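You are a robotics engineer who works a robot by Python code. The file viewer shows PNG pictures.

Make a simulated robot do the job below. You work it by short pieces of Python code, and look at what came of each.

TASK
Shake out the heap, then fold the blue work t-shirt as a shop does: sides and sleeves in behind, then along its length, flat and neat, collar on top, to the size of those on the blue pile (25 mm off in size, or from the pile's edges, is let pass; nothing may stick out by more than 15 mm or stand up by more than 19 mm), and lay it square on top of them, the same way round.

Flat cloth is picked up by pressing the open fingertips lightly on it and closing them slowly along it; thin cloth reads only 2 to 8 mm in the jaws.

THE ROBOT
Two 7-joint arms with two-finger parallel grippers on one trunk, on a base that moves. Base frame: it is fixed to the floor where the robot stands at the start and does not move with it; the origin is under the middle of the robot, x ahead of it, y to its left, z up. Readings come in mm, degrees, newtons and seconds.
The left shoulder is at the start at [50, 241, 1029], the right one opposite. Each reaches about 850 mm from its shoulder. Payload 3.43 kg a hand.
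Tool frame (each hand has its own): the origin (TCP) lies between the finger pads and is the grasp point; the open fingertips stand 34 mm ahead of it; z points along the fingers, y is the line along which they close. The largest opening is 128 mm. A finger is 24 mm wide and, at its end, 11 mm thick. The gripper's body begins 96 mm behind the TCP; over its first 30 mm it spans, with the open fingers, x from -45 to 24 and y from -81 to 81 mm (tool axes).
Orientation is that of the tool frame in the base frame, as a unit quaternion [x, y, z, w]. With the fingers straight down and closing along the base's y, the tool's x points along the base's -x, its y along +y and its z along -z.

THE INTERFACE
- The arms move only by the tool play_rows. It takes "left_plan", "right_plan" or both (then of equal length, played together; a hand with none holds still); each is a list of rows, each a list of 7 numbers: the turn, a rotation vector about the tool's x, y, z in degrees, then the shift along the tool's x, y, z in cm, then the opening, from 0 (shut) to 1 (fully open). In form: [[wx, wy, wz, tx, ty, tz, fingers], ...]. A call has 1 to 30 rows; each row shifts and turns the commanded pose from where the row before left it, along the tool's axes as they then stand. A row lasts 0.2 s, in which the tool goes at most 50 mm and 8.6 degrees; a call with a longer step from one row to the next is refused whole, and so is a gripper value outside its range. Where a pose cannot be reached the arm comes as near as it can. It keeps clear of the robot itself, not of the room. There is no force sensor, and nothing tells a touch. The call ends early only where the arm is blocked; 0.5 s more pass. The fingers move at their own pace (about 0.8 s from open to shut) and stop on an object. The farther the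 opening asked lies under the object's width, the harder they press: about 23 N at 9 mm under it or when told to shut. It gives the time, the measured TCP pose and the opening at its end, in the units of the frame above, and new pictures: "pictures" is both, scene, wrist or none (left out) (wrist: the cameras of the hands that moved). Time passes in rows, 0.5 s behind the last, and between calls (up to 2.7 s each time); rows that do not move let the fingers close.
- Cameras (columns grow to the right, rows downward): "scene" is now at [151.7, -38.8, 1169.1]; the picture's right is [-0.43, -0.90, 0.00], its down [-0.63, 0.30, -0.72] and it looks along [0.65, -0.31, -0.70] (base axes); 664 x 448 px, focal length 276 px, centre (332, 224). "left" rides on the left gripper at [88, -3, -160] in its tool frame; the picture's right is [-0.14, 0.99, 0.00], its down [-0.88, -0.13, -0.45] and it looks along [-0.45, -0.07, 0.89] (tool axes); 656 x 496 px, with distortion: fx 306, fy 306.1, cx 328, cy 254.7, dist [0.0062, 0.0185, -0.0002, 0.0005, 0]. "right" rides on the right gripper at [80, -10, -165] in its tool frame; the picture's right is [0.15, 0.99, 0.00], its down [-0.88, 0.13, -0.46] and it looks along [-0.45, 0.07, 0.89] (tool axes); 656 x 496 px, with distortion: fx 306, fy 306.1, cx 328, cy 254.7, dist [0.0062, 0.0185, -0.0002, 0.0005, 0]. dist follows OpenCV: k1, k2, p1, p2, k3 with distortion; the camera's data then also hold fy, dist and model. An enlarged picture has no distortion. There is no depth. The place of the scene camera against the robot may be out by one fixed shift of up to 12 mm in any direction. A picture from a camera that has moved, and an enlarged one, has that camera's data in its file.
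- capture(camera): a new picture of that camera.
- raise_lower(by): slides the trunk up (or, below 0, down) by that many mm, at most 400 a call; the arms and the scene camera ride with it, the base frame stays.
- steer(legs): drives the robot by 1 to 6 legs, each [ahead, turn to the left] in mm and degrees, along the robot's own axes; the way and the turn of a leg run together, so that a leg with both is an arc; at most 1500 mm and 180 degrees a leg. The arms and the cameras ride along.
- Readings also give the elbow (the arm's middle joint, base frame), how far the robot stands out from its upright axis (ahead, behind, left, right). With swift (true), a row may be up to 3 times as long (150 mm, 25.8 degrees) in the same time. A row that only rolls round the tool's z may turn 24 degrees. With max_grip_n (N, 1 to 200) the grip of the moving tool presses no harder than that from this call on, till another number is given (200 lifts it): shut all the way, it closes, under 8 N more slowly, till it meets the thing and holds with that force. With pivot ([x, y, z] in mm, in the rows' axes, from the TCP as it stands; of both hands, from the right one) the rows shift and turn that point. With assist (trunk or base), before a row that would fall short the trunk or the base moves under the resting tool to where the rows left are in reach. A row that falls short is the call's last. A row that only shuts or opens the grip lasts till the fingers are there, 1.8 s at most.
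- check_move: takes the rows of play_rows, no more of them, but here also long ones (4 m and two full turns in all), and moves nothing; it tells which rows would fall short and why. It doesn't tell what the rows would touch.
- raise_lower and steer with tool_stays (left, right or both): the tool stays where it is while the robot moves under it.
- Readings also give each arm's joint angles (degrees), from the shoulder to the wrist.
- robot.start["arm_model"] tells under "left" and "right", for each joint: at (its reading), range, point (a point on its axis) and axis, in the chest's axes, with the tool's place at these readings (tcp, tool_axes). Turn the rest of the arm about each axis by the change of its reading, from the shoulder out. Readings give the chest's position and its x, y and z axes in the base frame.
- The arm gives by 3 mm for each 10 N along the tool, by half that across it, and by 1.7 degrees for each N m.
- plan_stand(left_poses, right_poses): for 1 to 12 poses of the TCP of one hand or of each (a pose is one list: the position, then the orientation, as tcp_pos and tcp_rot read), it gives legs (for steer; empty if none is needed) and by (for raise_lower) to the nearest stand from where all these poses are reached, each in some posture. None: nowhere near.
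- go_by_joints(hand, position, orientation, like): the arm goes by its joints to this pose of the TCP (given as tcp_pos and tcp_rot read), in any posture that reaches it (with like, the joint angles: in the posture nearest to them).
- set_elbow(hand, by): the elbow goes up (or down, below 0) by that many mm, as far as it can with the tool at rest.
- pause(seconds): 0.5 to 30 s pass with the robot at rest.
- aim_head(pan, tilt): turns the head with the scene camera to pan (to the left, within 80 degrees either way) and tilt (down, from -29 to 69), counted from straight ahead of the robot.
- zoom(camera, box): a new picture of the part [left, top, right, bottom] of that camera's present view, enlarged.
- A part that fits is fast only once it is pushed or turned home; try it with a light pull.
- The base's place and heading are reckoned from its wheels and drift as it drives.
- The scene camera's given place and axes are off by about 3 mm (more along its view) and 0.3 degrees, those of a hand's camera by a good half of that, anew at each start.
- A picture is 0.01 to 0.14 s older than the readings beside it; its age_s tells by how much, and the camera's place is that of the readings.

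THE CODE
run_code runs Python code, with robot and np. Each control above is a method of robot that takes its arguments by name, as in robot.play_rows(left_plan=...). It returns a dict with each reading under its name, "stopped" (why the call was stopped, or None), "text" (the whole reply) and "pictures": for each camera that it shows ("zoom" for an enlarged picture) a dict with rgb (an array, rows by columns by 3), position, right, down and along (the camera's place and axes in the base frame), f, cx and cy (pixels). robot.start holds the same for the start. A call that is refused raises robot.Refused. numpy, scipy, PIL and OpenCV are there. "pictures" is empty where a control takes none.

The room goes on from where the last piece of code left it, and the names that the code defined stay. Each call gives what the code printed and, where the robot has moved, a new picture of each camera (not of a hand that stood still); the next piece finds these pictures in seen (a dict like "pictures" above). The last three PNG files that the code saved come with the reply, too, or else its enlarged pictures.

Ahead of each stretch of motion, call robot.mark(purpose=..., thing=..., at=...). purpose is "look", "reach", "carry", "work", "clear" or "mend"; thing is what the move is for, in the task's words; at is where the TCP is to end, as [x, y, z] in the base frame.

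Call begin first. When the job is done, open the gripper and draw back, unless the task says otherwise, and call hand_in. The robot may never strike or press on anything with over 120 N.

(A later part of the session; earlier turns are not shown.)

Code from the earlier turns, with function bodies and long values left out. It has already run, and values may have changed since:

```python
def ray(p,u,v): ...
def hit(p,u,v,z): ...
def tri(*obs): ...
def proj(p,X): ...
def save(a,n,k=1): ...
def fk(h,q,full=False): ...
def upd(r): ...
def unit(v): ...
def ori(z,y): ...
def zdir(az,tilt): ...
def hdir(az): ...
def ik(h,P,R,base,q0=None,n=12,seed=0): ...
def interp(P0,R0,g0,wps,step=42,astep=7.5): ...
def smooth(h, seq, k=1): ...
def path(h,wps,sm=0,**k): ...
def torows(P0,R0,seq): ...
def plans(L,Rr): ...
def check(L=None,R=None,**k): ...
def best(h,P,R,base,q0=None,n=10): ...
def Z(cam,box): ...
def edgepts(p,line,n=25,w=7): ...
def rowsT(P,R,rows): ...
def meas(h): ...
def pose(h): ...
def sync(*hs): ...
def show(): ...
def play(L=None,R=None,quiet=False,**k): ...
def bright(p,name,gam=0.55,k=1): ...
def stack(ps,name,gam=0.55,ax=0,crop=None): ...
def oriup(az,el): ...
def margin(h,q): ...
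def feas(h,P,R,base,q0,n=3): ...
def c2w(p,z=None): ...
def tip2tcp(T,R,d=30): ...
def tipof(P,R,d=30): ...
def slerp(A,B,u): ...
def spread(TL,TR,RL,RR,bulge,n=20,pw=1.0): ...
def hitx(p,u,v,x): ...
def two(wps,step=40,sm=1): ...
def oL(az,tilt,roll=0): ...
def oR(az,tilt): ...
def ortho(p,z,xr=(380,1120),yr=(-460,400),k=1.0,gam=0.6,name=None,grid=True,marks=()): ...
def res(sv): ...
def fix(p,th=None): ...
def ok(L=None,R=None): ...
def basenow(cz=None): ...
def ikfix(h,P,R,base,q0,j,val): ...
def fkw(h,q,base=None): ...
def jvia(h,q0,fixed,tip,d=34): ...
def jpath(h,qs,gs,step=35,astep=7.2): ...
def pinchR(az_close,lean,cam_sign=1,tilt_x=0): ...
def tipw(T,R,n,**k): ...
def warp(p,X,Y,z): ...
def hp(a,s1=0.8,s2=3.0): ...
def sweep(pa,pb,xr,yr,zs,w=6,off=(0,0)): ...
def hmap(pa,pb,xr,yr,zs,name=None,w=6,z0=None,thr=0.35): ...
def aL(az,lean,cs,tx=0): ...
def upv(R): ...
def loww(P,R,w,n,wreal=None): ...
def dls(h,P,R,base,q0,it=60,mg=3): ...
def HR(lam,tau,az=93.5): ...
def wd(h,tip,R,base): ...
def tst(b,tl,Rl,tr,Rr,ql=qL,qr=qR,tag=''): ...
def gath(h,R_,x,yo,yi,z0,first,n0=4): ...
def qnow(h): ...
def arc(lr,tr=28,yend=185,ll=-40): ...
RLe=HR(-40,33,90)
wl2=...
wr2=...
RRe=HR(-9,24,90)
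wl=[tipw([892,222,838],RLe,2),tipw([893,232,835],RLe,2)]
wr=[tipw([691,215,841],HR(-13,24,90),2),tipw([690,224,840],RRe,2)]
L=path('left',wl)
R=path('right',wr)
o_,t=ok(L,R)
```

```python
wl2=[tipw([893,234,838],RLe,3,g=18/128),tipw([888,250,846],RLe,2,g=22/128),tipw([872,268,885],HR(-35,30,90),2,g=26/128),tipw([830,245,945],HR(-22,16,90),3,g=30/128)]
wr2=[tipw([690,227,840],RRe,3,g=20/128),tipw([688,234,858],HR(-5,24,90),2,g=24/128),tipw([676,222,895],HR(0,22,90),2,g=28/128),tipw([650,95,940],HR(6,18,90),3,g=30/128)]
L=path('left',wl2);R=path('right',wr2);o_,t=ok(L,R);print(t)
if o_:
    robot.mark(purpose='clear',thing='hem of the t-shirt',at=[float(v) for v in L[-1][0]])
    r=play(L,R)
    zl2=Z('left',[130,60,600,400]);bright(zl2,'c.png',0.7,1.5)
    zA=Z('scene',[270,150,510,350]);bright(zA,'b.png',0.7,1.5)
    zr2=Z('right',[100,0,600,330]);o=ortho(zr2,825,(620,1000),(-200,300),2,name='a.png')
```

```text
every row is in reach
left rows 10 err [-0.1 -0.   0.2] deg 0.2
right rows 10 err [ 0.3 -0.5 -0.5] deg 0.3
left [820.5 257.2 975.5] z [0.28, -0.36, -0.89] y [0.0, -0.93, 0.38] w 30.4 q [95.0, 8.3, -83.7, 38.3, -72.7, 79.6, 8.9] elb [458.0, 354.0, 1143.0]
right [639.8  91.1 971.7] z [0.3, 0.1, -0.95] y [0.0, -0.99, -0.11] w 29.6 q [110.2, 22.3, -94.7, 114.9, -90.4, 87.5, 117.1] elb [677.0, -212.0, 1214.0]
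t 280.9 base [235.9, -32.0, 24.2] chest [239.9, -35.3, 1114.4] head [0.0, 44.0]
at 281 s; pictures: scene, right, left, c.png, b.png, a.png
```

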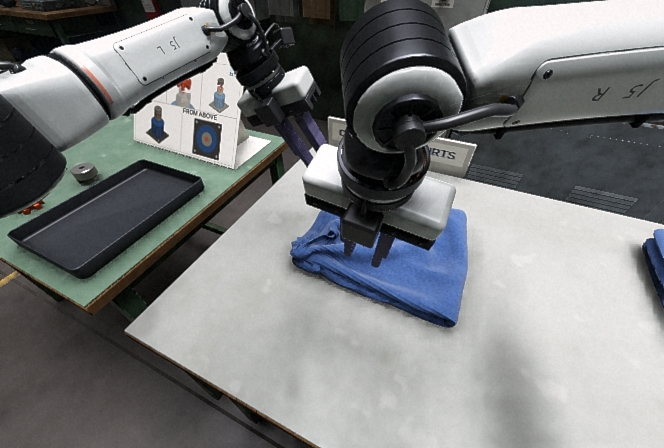

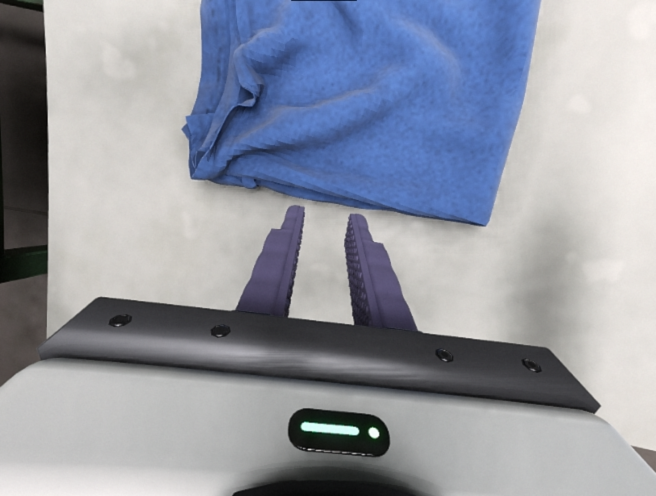

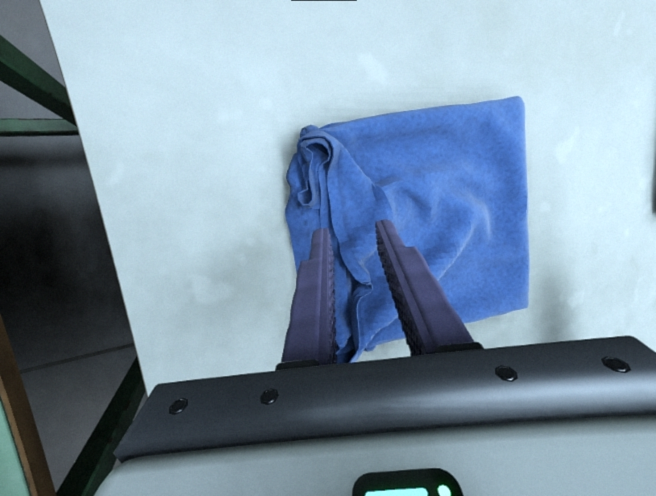

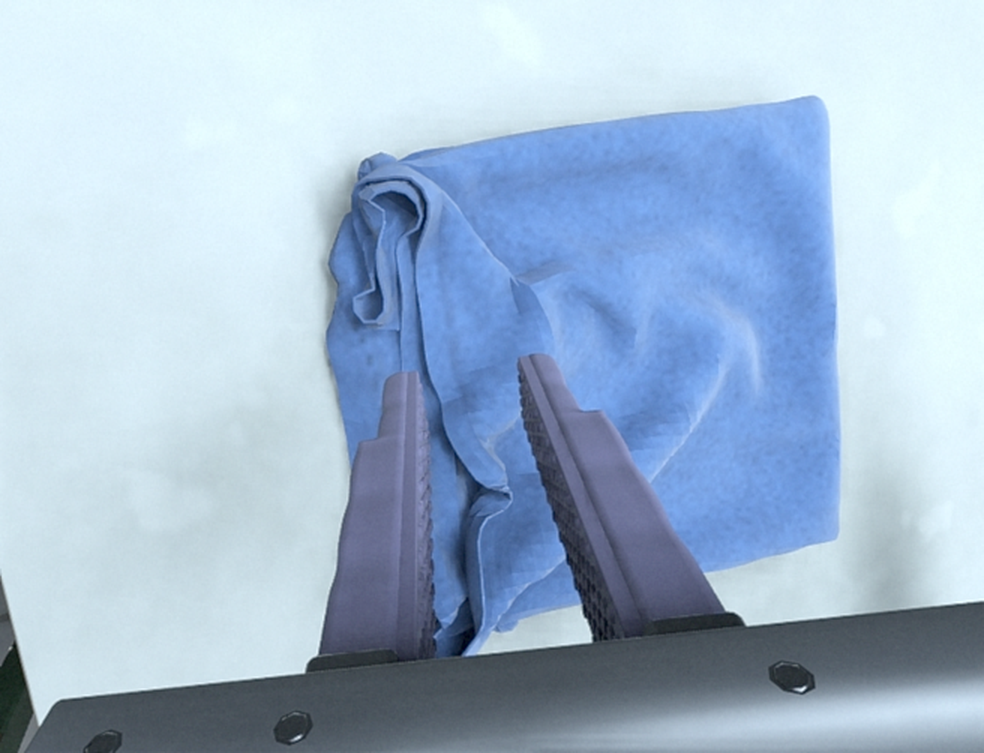

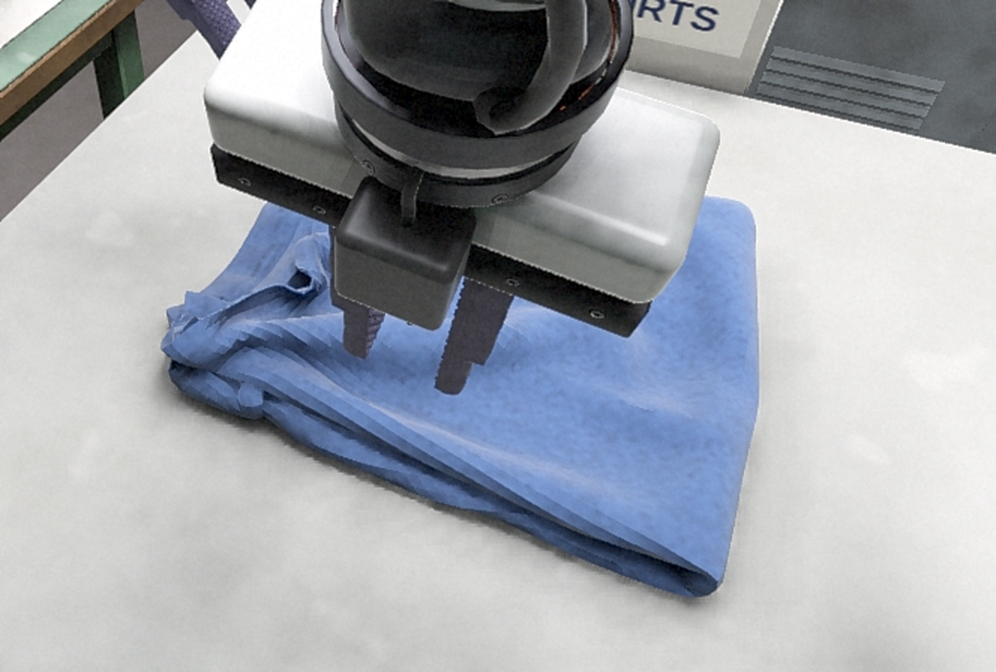

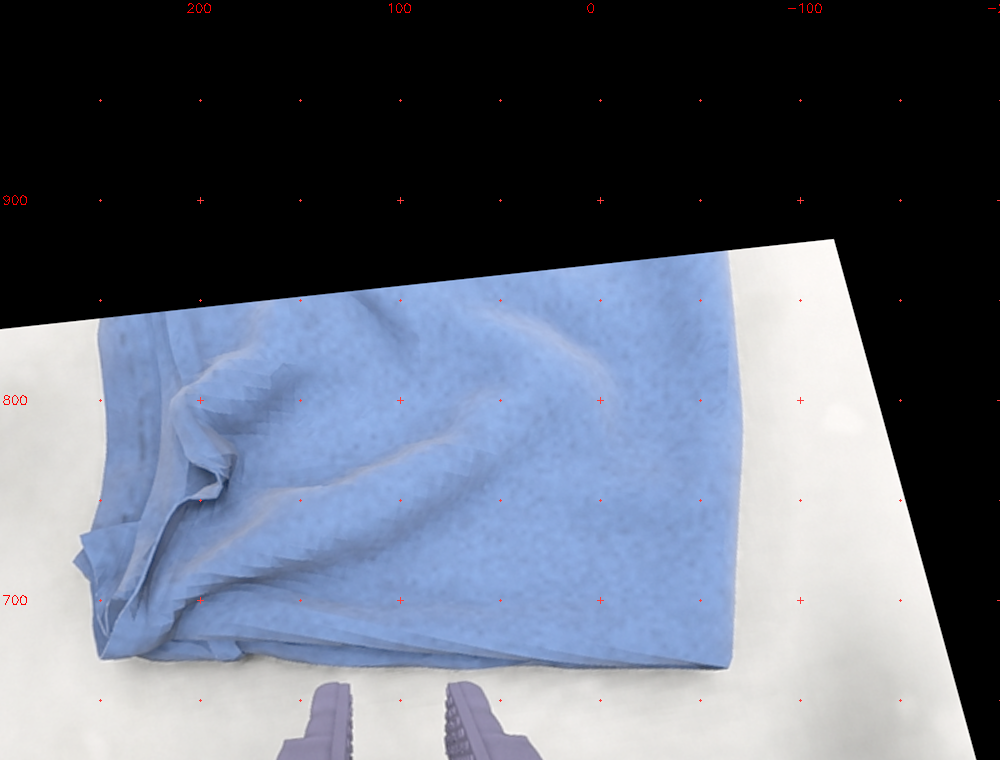

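```python
zl3=Z('left',[270,105,410,265]);bright(zl3,'a.png',0.65,1.5)
zr3=Z('right',[165,0,335,200]);bright(zr3,'b.png',0.65,1.5)
o=ortho(zl2,835,(620,1000),(-120,300),2.2,name='c.png')
print(zl2['position'],zr2['position'])
```

```text
[ 861.3  328.7 1138.7] [ 663.4   80.8 1152.3]
at 281 s; pictures: a.png, b.png, c.png
```

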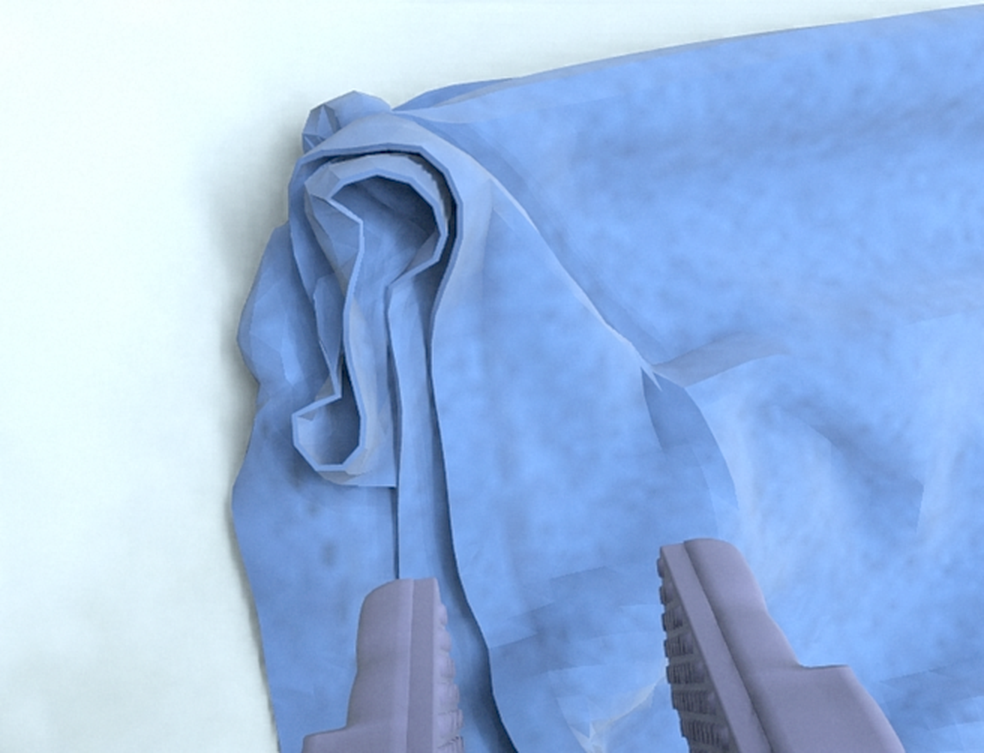

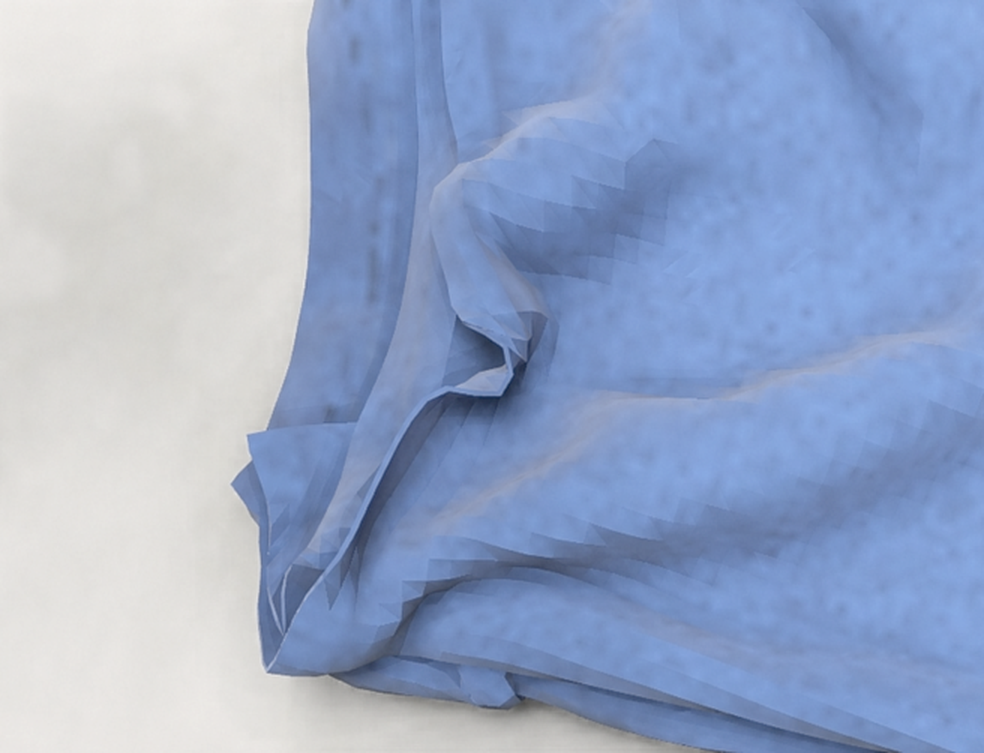

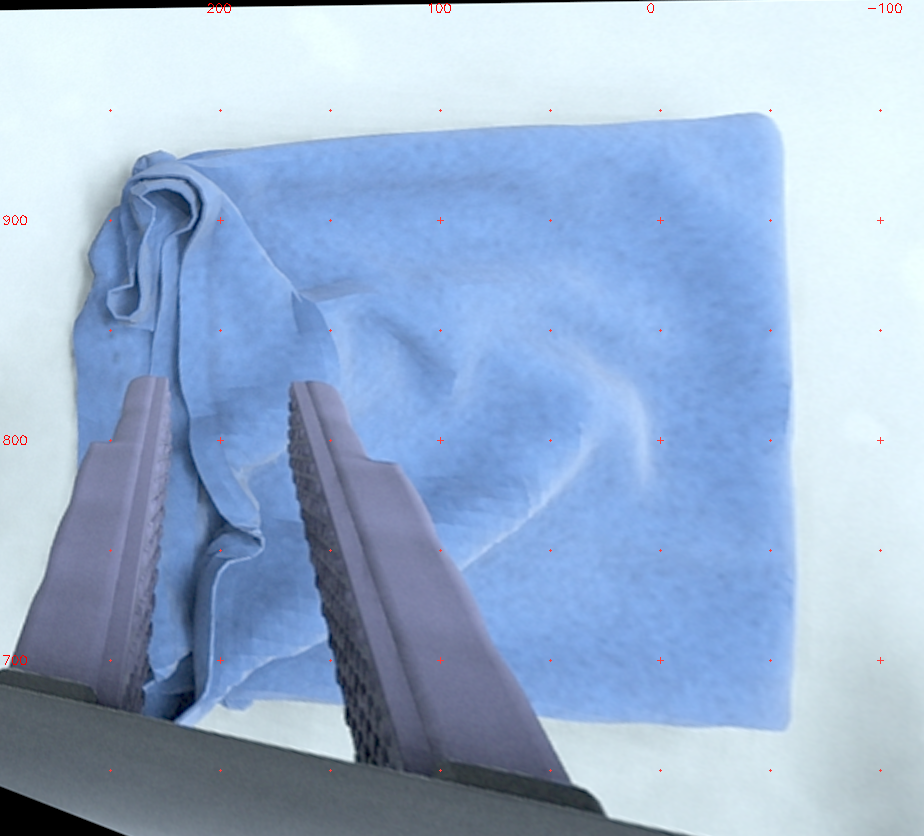

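```python
k=1.5
for n,(u,v) in {'kink':((511,492),(507,350)),'kink2':((483,520),(447,390)),'wave':((487,440),(462,165)),'near back':((467,603),(372,385))}.items():
    X_,e=tri((zl2,u[0]/k,u[1]/k),(zr3,v[0]/k,v[1]/k));print(n,X_.round(),e)
H,X,Y=hmap(zl2,zr2,(650,900),(-100,290),list(np.arange(798,876,1.5)),'h.png',z0=(800,870))
zs=Z('scene',[280,205,370,295]);bright(zs,'a.png',0.65,1.3)
zl4=Z('left',[300,240,420,375]);bright(zl4,'b.png',0.65,1.3)
```

```text
kink [758. 185. 843.] [0.7, 0.7]
kink2 [747. 201. 840.] [0.3, 0.3]
wave [793. 198. 853.] [1.9, 1.9]
near back [729. 218. 868.] [13.5, 13.5]
offset 1.5 score 0.76 valid 0.58
at 281 s; pictures: h.png, a.png, b.png
```

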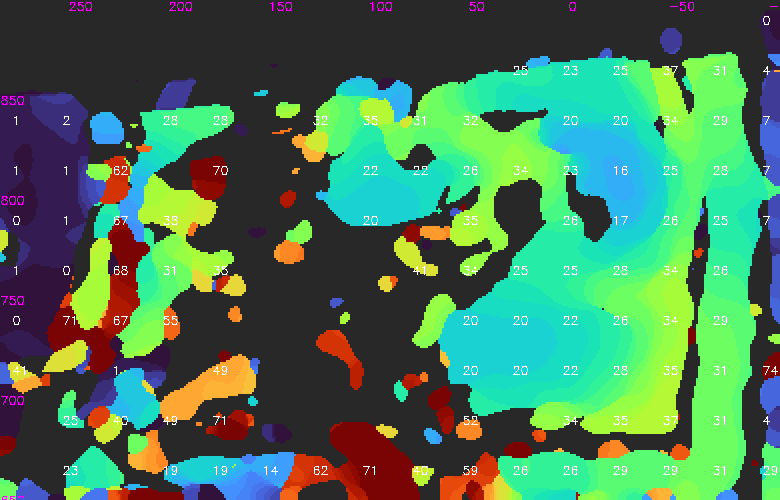

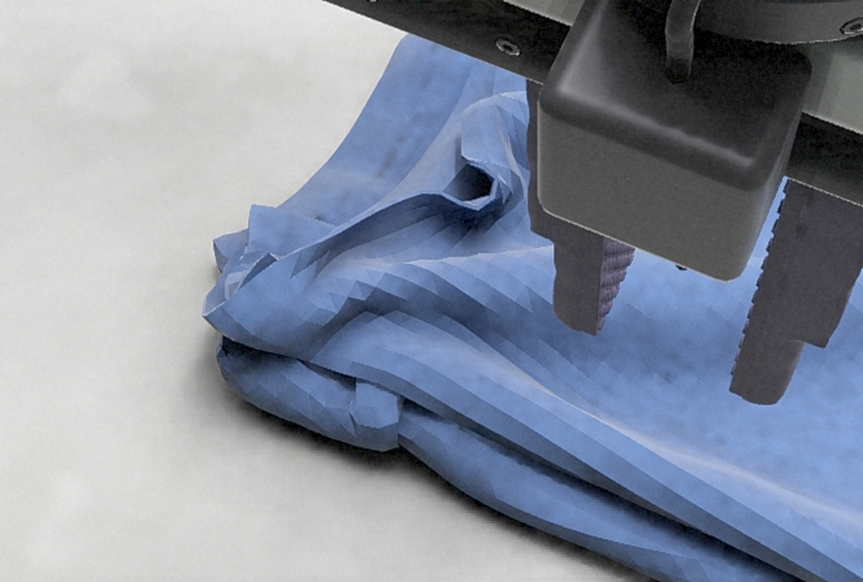

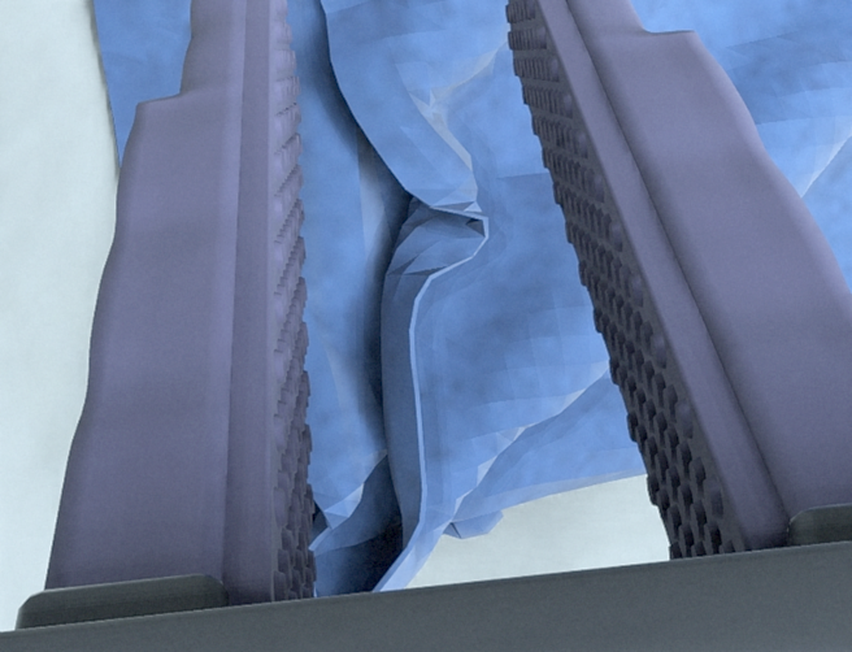

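```python
RL1=HR(-38,26,90);RR1=HR(-6,24,90)
wl=[tipw([895,250,905],RL1,5,g=30/128)];wr=[tipw([700,170,925],HR(0,22,90),2),tipw([722,208,898],RR1,3,g=30/128)]
L=path('left',wl);R=path('right',wr,sm=1);o_,t=ok(L,R);print(t)
if o_:
    robot.mark(purpose='reach',thing='outer layer of the hem',at=[725.,212.,866.])
    r=play(L,R)
    zl2=Z('left',[200,130,480,380]);bright(zl2,'a.png',0.65,1.5)
    zr2=Z('right',[220,0,480,260]);bright(zr2,'b.png',0.65,1.5)
    zA=Z('scene',[280,160,420,300]);bright(zA,'c.png',0.65,1.4)
```

```text
left hand would fall short: row 4, 5 (row 4: joint 4 at its end (1 is at the shoulder); short by 5.0 mm and 1.0 degrees; no clear posture reaches the last pose from here; it does with the base 100.0 mm ahead and 0.0 to the left; it does with the tool turned by [0.0, -12.0, 9.0] degrees about the base axes; with assist the robot looks for a place from which the rows are in reach)
at 281 s; pictures: scene
```

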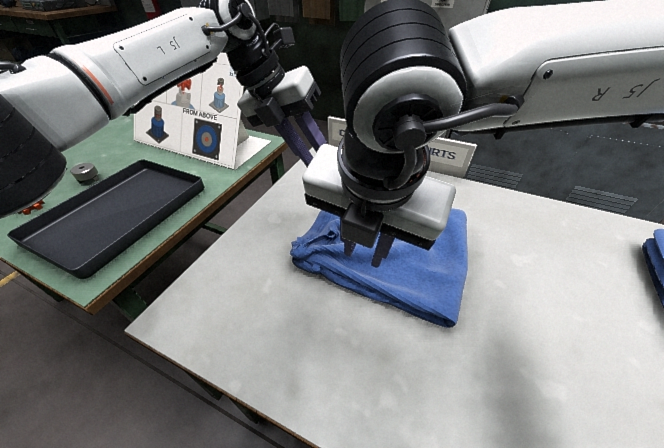

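```python
RL1=HR(-38,32,90)
wl=[tipw([868,252,900],RL1,5,g=30/128)]
L=path('left',wl);R=path('right',wr,sm=1);o_,t=ok(L,R);print(t)
if o_:
    robot.mark(purpose='reach',thing='outer layer of the hem',at=[725.,212.,866.])
    r=play(L,R)
    zl2=Z('left',[200,130,480,380]);bright(zl2,'a.png',0.65,1.5)
    zr2=Z('right',[220,0,480,260]);bright(zr2,'b.png',0.65,1.5)
    zA=Z('scene',[280,160,420,300]);bright(zA,'c.png',0.65,1.4)
```

```text
every row is in reach
left rows 5 err [0.2 0.2 0.7] deg 0.2
right rows 5 err [-0.2 -0.2 -0.3] deg 0.2
left [850.2 270.  923.4] z [0.53, -0.52, -0.67] y [0.0, -0.79, 0.62] w 30.4 q [81.0, 18.6, -76.2, 48.9, -69.0, 57.2, 6.6] elb [425.0, 400.0, 1072.0]
right [708.  211.  928.6] z [0.41, -0.1, -0.91] y [0.0, -0.99, 0.11] w 29.6 q [103.6, -6.6, -103.0, 70.0, -95.2, 90.9, 98.0] elb [634.0, -63.0, 1182.0]
t 282.4 base [235.9, -32.0, 24.2] chest [239.8, -35.7, 1114.4] head [0.0, 44.0]
at 282 s; pictures: scene, right, left, a.png, b.png, c.png
```

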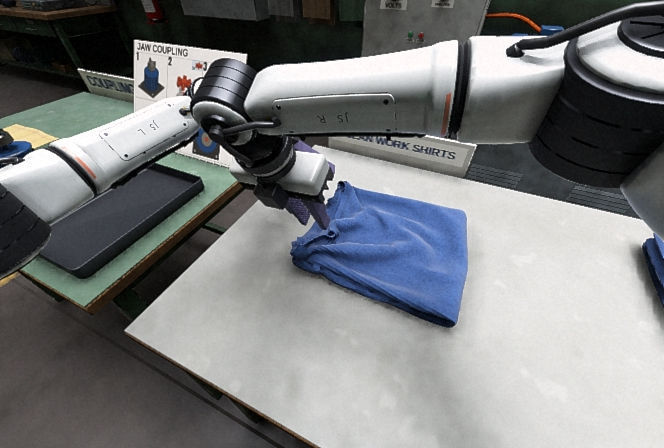

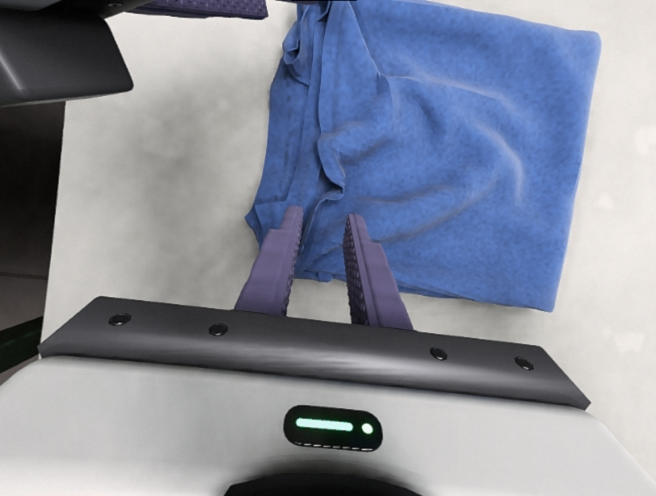

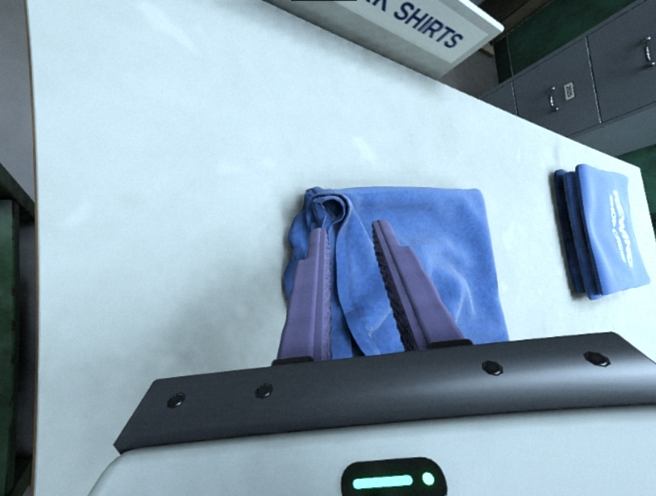

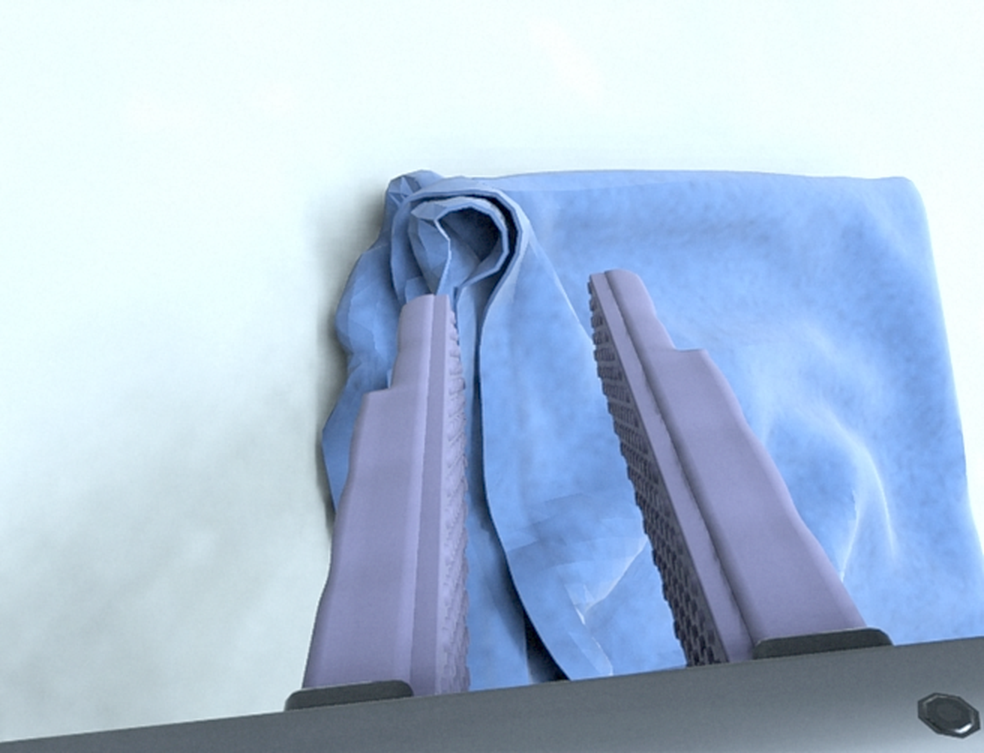

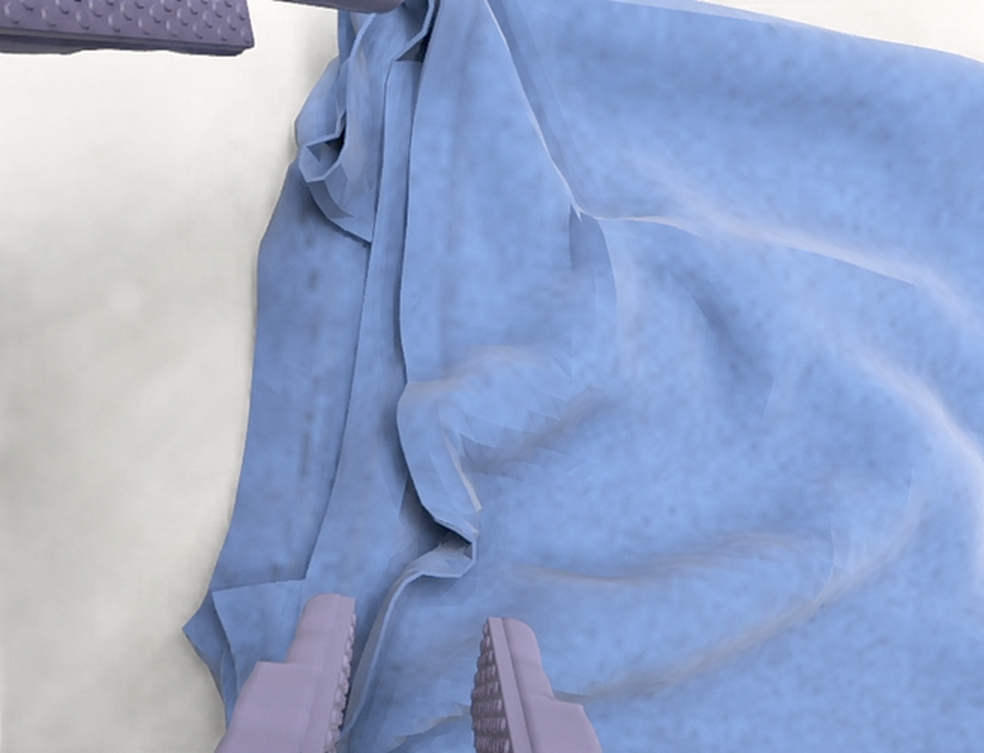

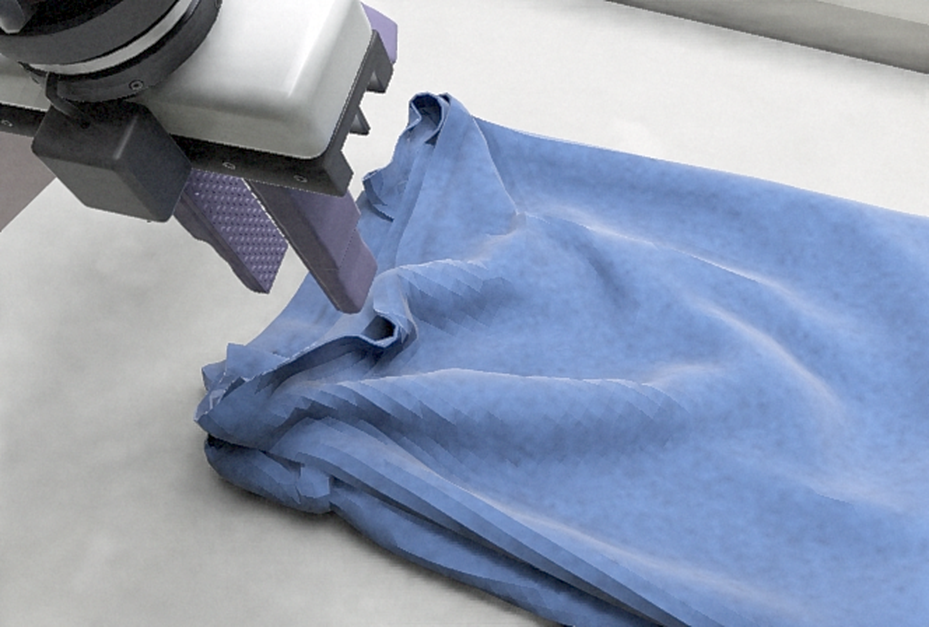

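```python
sA=fix(zA)
def T(*o): 
    X_,e=tri(*[(p,u/k_,v/k_) for p,k_,u,v in o]);return X_.round(),e
print('seam loop',T((zl3,1.5,330,470),(zr2,1.5,315,181)))
print('back kink',T((zl3,1.5,390,286),(zr2,1.5,392,62)))
print('crease',T((zl3,1.5,652,375),(zr2,1.5,577,212)))
print('flap corner',T((zl3,1.5,393,486),(zr2,1.5,371,241)))
print('loop top',T((zl3,1.5,455,195),(zl2,1.5,520,222),(sA,1.4,447,97)))
print('loop far',T((zl3,1.5,390,145),(zl2,1.5,470,190),(sA,1.4,425,94)))
print('kink',T((zr2,1.5,473,545),(sA,1.4,395,325)),T((zr2,1.5,462,576),(sA,1.4,383,345)),T((zr2,1.5,408,572),(sA,1.4,352,335)))
print('near flap corner',T((zr2,1.5,213,591),(sA,1.4,228,345)),'neck',T((zr2,1.5,184,627),(sA,1.4,203,366)),'wave',T((zr2,1.5,405,388),(sA,1.4,384,272)))
for uv in((412,150),(402,280),(405,390)): print(uv,[hit(zr2,uv[0]/1.5,uv[1]/1.5,z).round() for z in(830,845)])
for uv in((385,620),(360,700)): print(uv,[hit(zr2,uv[0]/1.5,uv[1]/1.5,z).round() for z in(835,850)])
for uv in((310,347),(270,370),(230,385),(197,415)): print(uv,[hit(sA,uv[0]/1.4,uv[1]/1.4,z).round() for z in(835,845,855)])
```

```text
seam loop (array([855., 245., 837.]), [0.3, 0.3])
back kink (array([891., 228., 840.]), [0.5, 0.5])
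crease (array([866., 165., 834.]), [0.6, 0.6])
flap corner (array([850., 227., 821.]), [0.1, 0.1])
loop top (array([903., 223., 868.]), [2.0, 0.9, 2.8])
loop far (array([912., 236., 863.]), [5.2, 1.9, 6.7])
kink (array([756., 188., 846.]), [2.6, 2.6]) (array([747., 190., 841.]), [3.1, 3.1]) (array([746., 206., 841.]), [2.4, 2.4])
near flap corner (array([733., 264., 821.]), [3.6, 3.6]) neck (array([721., 272., 815.]), [3.4, 3.4]) wave (array([801., 214., 831.]), [3.4, 3.4])
(412, 150) [array([874., 218., 830.]), array([865., 219., 845.])]
(402, 280) [array([836., 216., 830.]), array([829., 217., 845.])]
(405, 390) [array([804., 211., 830.]), array([799., 212., 845.])]
(385, 620) [array([733., 208., 835.]), array([731., 210., 850.])]
(360, 700) [array([707., 212., 835.]), array([708., 214., 850.])]
(310, 347) [array([734., 224., 835.]), array([726., 220., 845.]), array([718., 215., 855.])]
(270, 370) [array([714., 235., 835.]), array([706., 230., 845.]), array([698., 225., 855.])]
(230, 385) [array([699., 247., 835.]), array([691., 242., 845.]), array([684., 236., 855.])]
(197, 415) [array([677., 251., 835.]), array([670., 246., 845.]), array([664., 241., 855.])]
at 282 s; pictures: none, as the robot has not moved
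```

```python
wl=[loww([864,232,852],RL1,30,2),loww([866,226,832],RL1,30,2),loww([867,215,831],RL1,24,2),loww([868,211,831],RL1,0,5,4),loww([868,211,832],RL1,0,2,4)]
wr=[tipw([730,210,855],RR1,2,g=26/128),tipw([733,209,833],RR1,2,g=26/128),tipw([733,209,832],RR1,2,g=20/128),tipw([733,209,832],RR1,5,g=0),tipw([733,210,833],RR1,2,g=0)]
L=path('left',wl);R=path('right',wr);o_,t=ok(L,R);print(t)
if o_:
    r=play(L,R)
    wl=[loww([876,222,840],RL1,0,2,4),loww([883,232,842],RL1,0,2,4)];wr=[tipw([724,221,841],RR1,2),tipw([716,231,843],HR(-5,24,90),2)]
    L=path('left',wl);R=path('right',wr);o_,t=ok(L,R);print(t)
    if o_:
        robot.mark(purpose='work',thing='pull the outer hem layer flat',at=[float(v) for v in R[-1][0]])
        r=play(L,R)
    zl2=Z('left',[230,130,510,380]);bright(zl2,'a.png',0.65,1.5)
    zr2=Z('right',[220,0,520,290]);bright(zr2,'b.png',0.65,1.5)
    zA=Z('scene',[280,160,480,340]);bright(zA,'c.png',0.65,1.4)
```

```text
every row is in reach
left rows 13 err [ 0.2  0.2 -0.2] deg 0.2
right rows 13 err [ 0.4 -0.5 -0.5] deg 0.1
left [850.2 227.4 855.8] z [0.53, -0.52, -0.67] y [-0.0, -0.79, 0.62] w 0.0 q [74.7, 16.1, -78.6, 51.8, -72.2, 48.7, 7.9] elb [427.0, 387.0, 1038.0]
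right [719.6 212.7 863.4] z [0.41, -0.1, -0.91] y [0.0, -0.99, 0.1] w 2.0 q [97.1, -7.3, -107.4, 67.8, -99.5, 85.1, 99.0] elb [637.0, -58.0, 1146.0]
t 285.4 base [235.9, -32.0, 24.2] chest [239.9, -35.5, 1114.3] head [0.0, 44.0]
every row is in reach
left rows 4 err [-0.2 -0.2 -0.2] deg 0.2
right rows 4 err [ 0.3  0.2 -0. ] deg 0.2
left [864.8 248.  865.8] z [0.53, -0.52, -0.67] y [-0.0, -0.79, 0.62] w 0.0 q [76.1, 12.7, -76.1, 41.8, -69.5, 53.1, 1.3] elb [439.0, 372.0, 1045.0]
right [702.5 233.9 873.9] z [0.41, -0.08, -0.91] y [0.0, -1.0, 0.09] w 2.0 q [97.5, -11.1, -106.1, 64.8, -98.8, 86.1, 99.6] elb [625.0, -41.0, 1148.0]
t 286.6 base [235.9, -32.0, 24.2] chest [239.9, -35.6, 1114.3] head [0.0, 44.0]
at 287 s; pictures: scene, right, left, a.png, b.png, c.png
```

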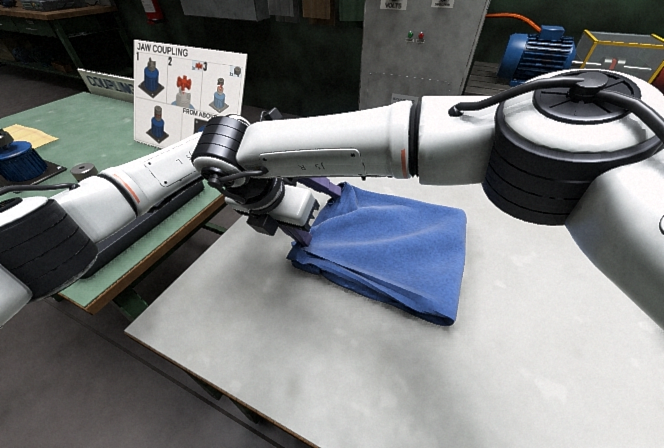

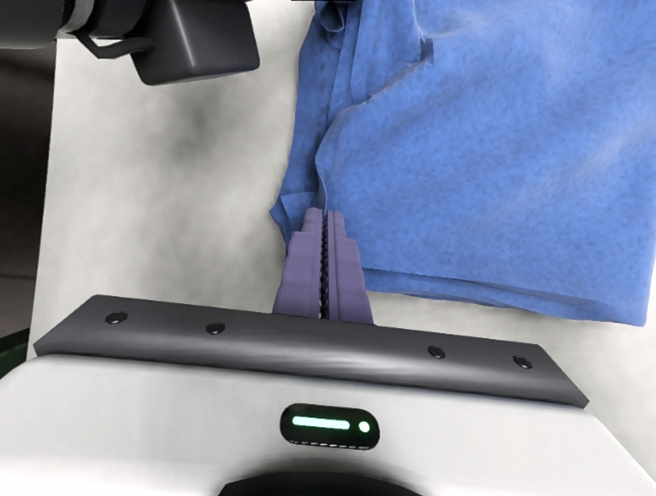

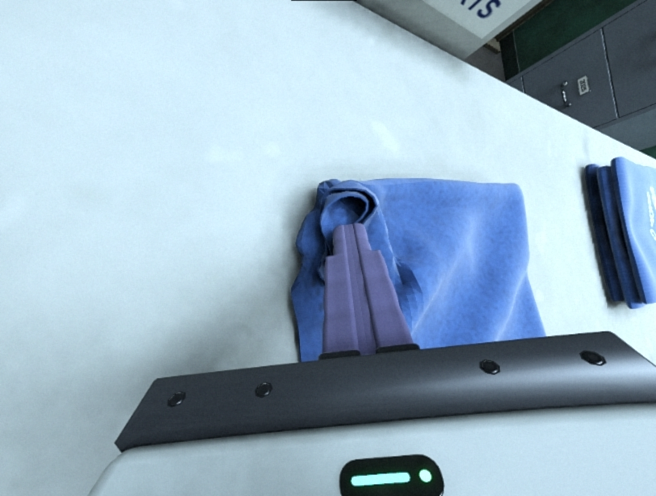

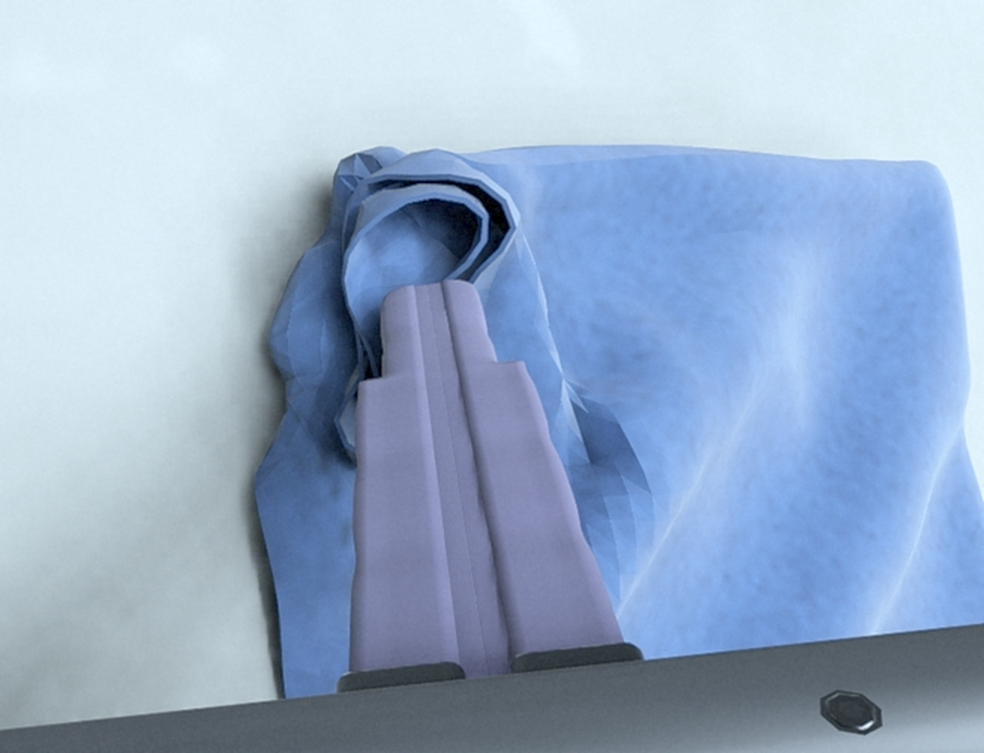

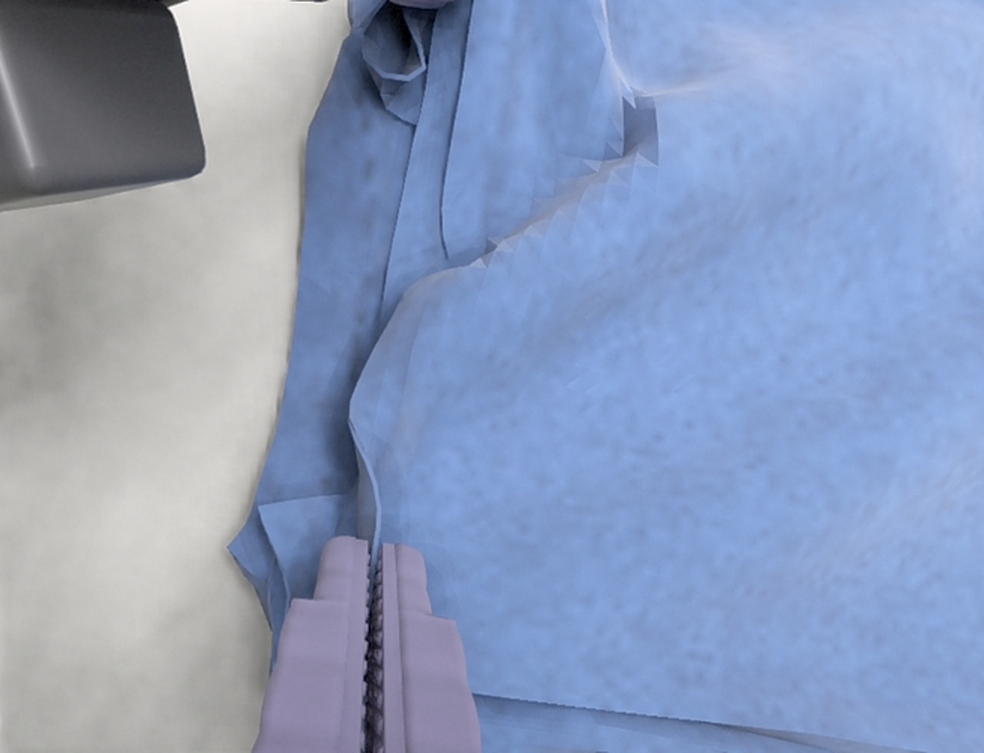

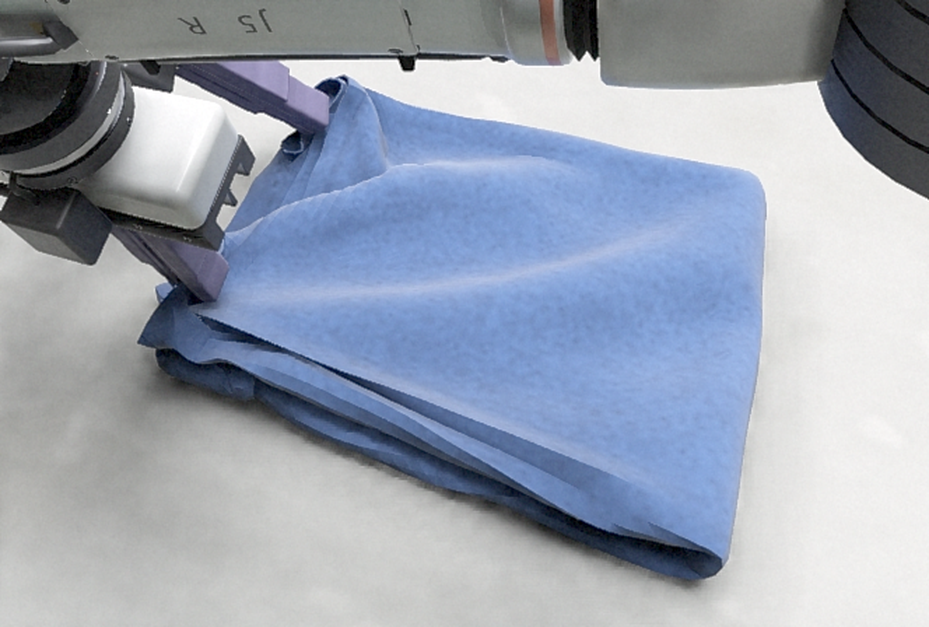

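```python
zl5=Z('left',[300,165,400,250]);bright(zl5,'a.png',0.65,1.2)
zs5=Z('scene',[322,168,382,218]);bright(zs5,'b.png',0.65,1.2);s5=fix(zs5)
print(zl5['position'],zl5['rgb'].shape,zs5['rgb'].shape)
tp=tipof(*meas('left'),34);print(tp,proj(s5,tp[None])[0]*1.2,proj(zl5,tp[None])[0]*1.2)
```

```text
[ 853.4  363.9 1010.4] (502, 656, 3) (448, 664, 3)
[882.9 230.2 843.2] [[278.4 273.3]] [[391.9 523.8]]
at 287 s; pictures: a.png, b.png
```

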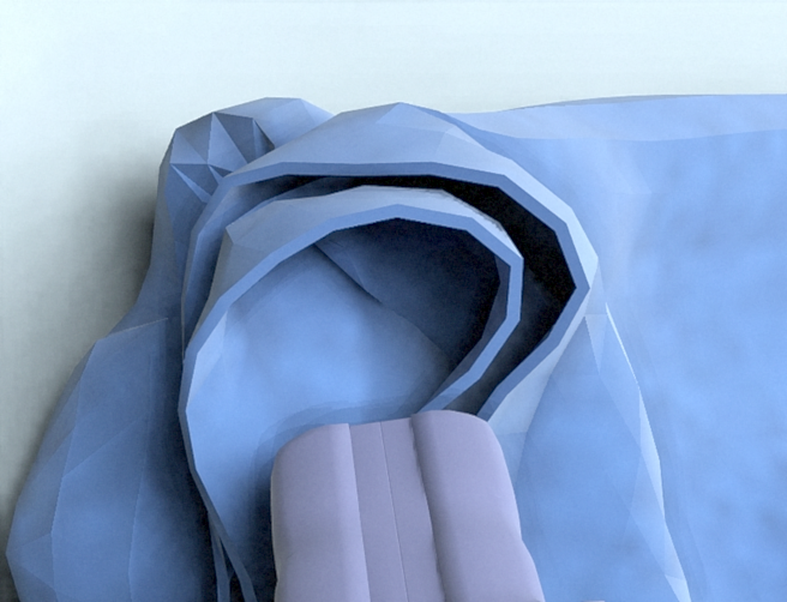

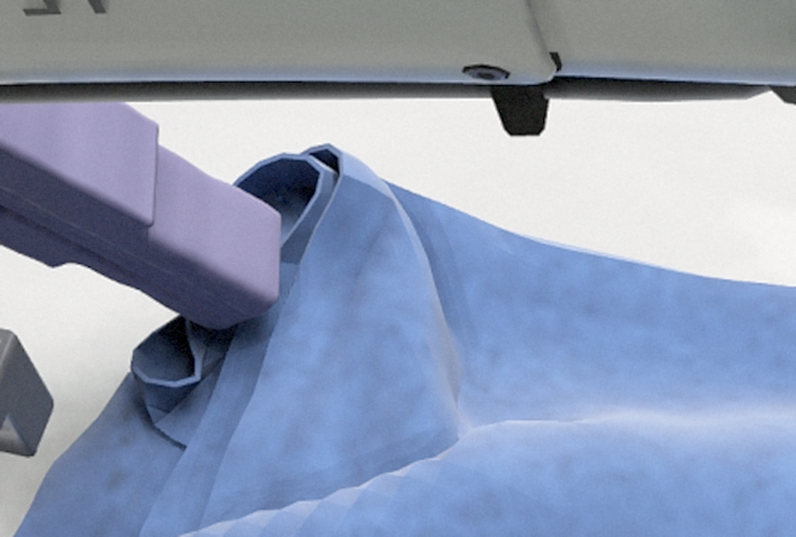

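```python
wl=[tipw([872,228,868],RL1,1),tipw([872,195,878],RL1,2),tipw([880,165,850],RL1,2),tipw([884,172,837],RL1,1),tipw([898,205,836],RL1,3),tipw([912,238,836],RL1,3),tipw([912,240,835],RL1,2),tipw([900,252,860],RL1,2),tipw([870,250,895],RL1,2)]
L=path('left',wl);o_,t=ok(L);print(t)
if o_:
    robot.mark(purpose='work',thing='smooth the far hem corner',at=[float(v) for v in L[-5][0]])
    r=play(L)
    zl2=Z('left',[230,130,510,380]);bright(zl2,'a.png',0.65,1.5)
    zr2=Z('right',[220,0,520,290]);bright(zr2,'b.png',0.65,1.5)
    zA=Z('scene',[280,160,480,340]);bright(zA,'c.png',0.65,1.4)
```

```text
left hand would fall short: row 12 (row 12: the arm is stretched; short by 6.0 mm and 0.0 degrees; another posture of the arm reaches the last pose; with assist the robot looks for a place from which the rows are in reach)
at 287 s; pictures: scene
```

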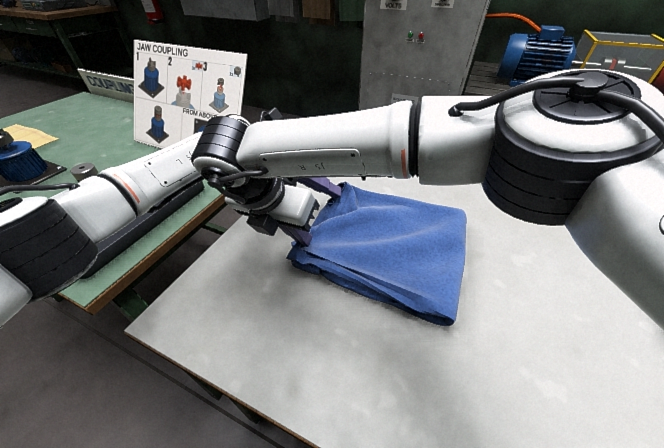

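```python
RL2=HR(-36,37,90)
wl=[tipw([872,228,868],RL1,1),tipw([872,195,878],RL2,2),tipw([880,165,850],RL2,2),tipw([884,172,838],RL2,1),tipw([898,205,837],RL2,3),tipw([912,238,837],RL2,3),tipw([912,240,836],RL2,2),tipw([900,252,860],RL2,2),tipw([870,250,895],RL1,2)]
L=path('left',wl);o_,t=ok(L);print(t)
if o_:
    robot.mark(purpose='work',thing='smooth the far hem corner',at=[float(v) for v in L[-5][0]])
    r=play(L)
    zl2=Z('left',[230,130,510,380]);bright(zl2,'a.png',0.65,1.5)
    zr2=Z('right',[220,0,520,290]);bright(zr2,'b.png',0.65,1.5)
    zA=Z('scene',[280,160,480,340]);bright(zA,'c.png',0.65,1.4)
```

```text
left hand would fall short: row 4, 5 (row 4: the arm would meet the other arm; short by 18.0 mm and 0.0 degrees; another posture of the arm reaches the last pose; with assist the robot looks for a place from which the rows are in reach)
at 287 s; pictures: scene
```

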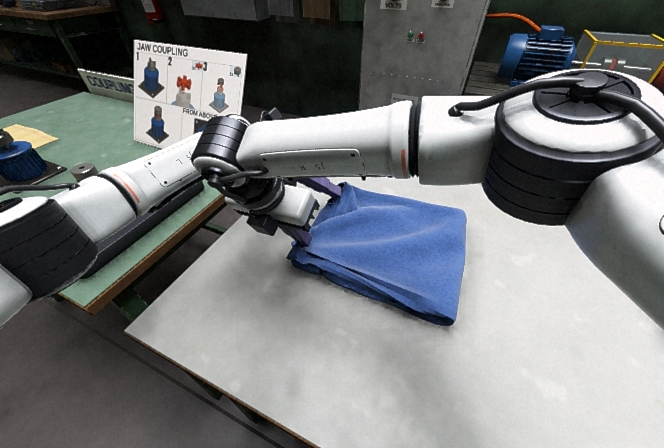

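```python
RL3=HR(-37,34.5,90)
wl=[tipw([874,228,868],RL1,1),tipw([876,195,878],RL1,2),tipw([882,166,850],RL1,2),tipw([885,172,838],RL1,1),tipw([898,205,837],RL3,3),tipw([912,238,837],RL2,3),tipw([912,240,836],RL2,2),tipw([900,252,860],RL2,2),tipw([870,250,895],RL1,2)]
L=path('left',wl);o_,t=ok(L);print(t)
if o_:
    robot.mark(purpose='work',thing='smooth the far hem corner',at=[float(v) for v in L[-5][0]])
    r=play(L)
    zl2=Z('left',[230,130,510,380]);bright(zl2,'a.png',0.65,1.5)
    zr2=Z('right',[220,0,520,290]);bright(zr2,'b.png',0.65,1.5)
    zA=Z('scene',[280,160,480,340]);bright(zA,'c.png',0.65,1.4)
```

```text
every row is in reach
left rows 18 err [-0.1  0.3 -0.1] deg 0.3
left [851.9 268.1 917.6] z [0.53, -0.52, -0.67] y [-0.0, -0.79, 0.61] w 0.0 q [95.5, 17.0, -113.0, 48.8, -29.8, 45.6, -5.7] elb [432.0, 395.0, 1133.0]
right [702.5 233.6 873.7] z [0.41, -0.08, -0.91] y [0.0, -1.0, 0.09] w 2.0 q [98.1, -11.0, -106.4, 64.9, -98.1, 85.9, 99.6] elb [624.0, -42.0, 1149.0]
t 291.8 base [235.9, -32.0, 24.2] chest [239.9, -35.5, 1112.0] head [0.0, 44.0]
at 292 s; pictures: scene, left, a.png, b.png, c.png
```

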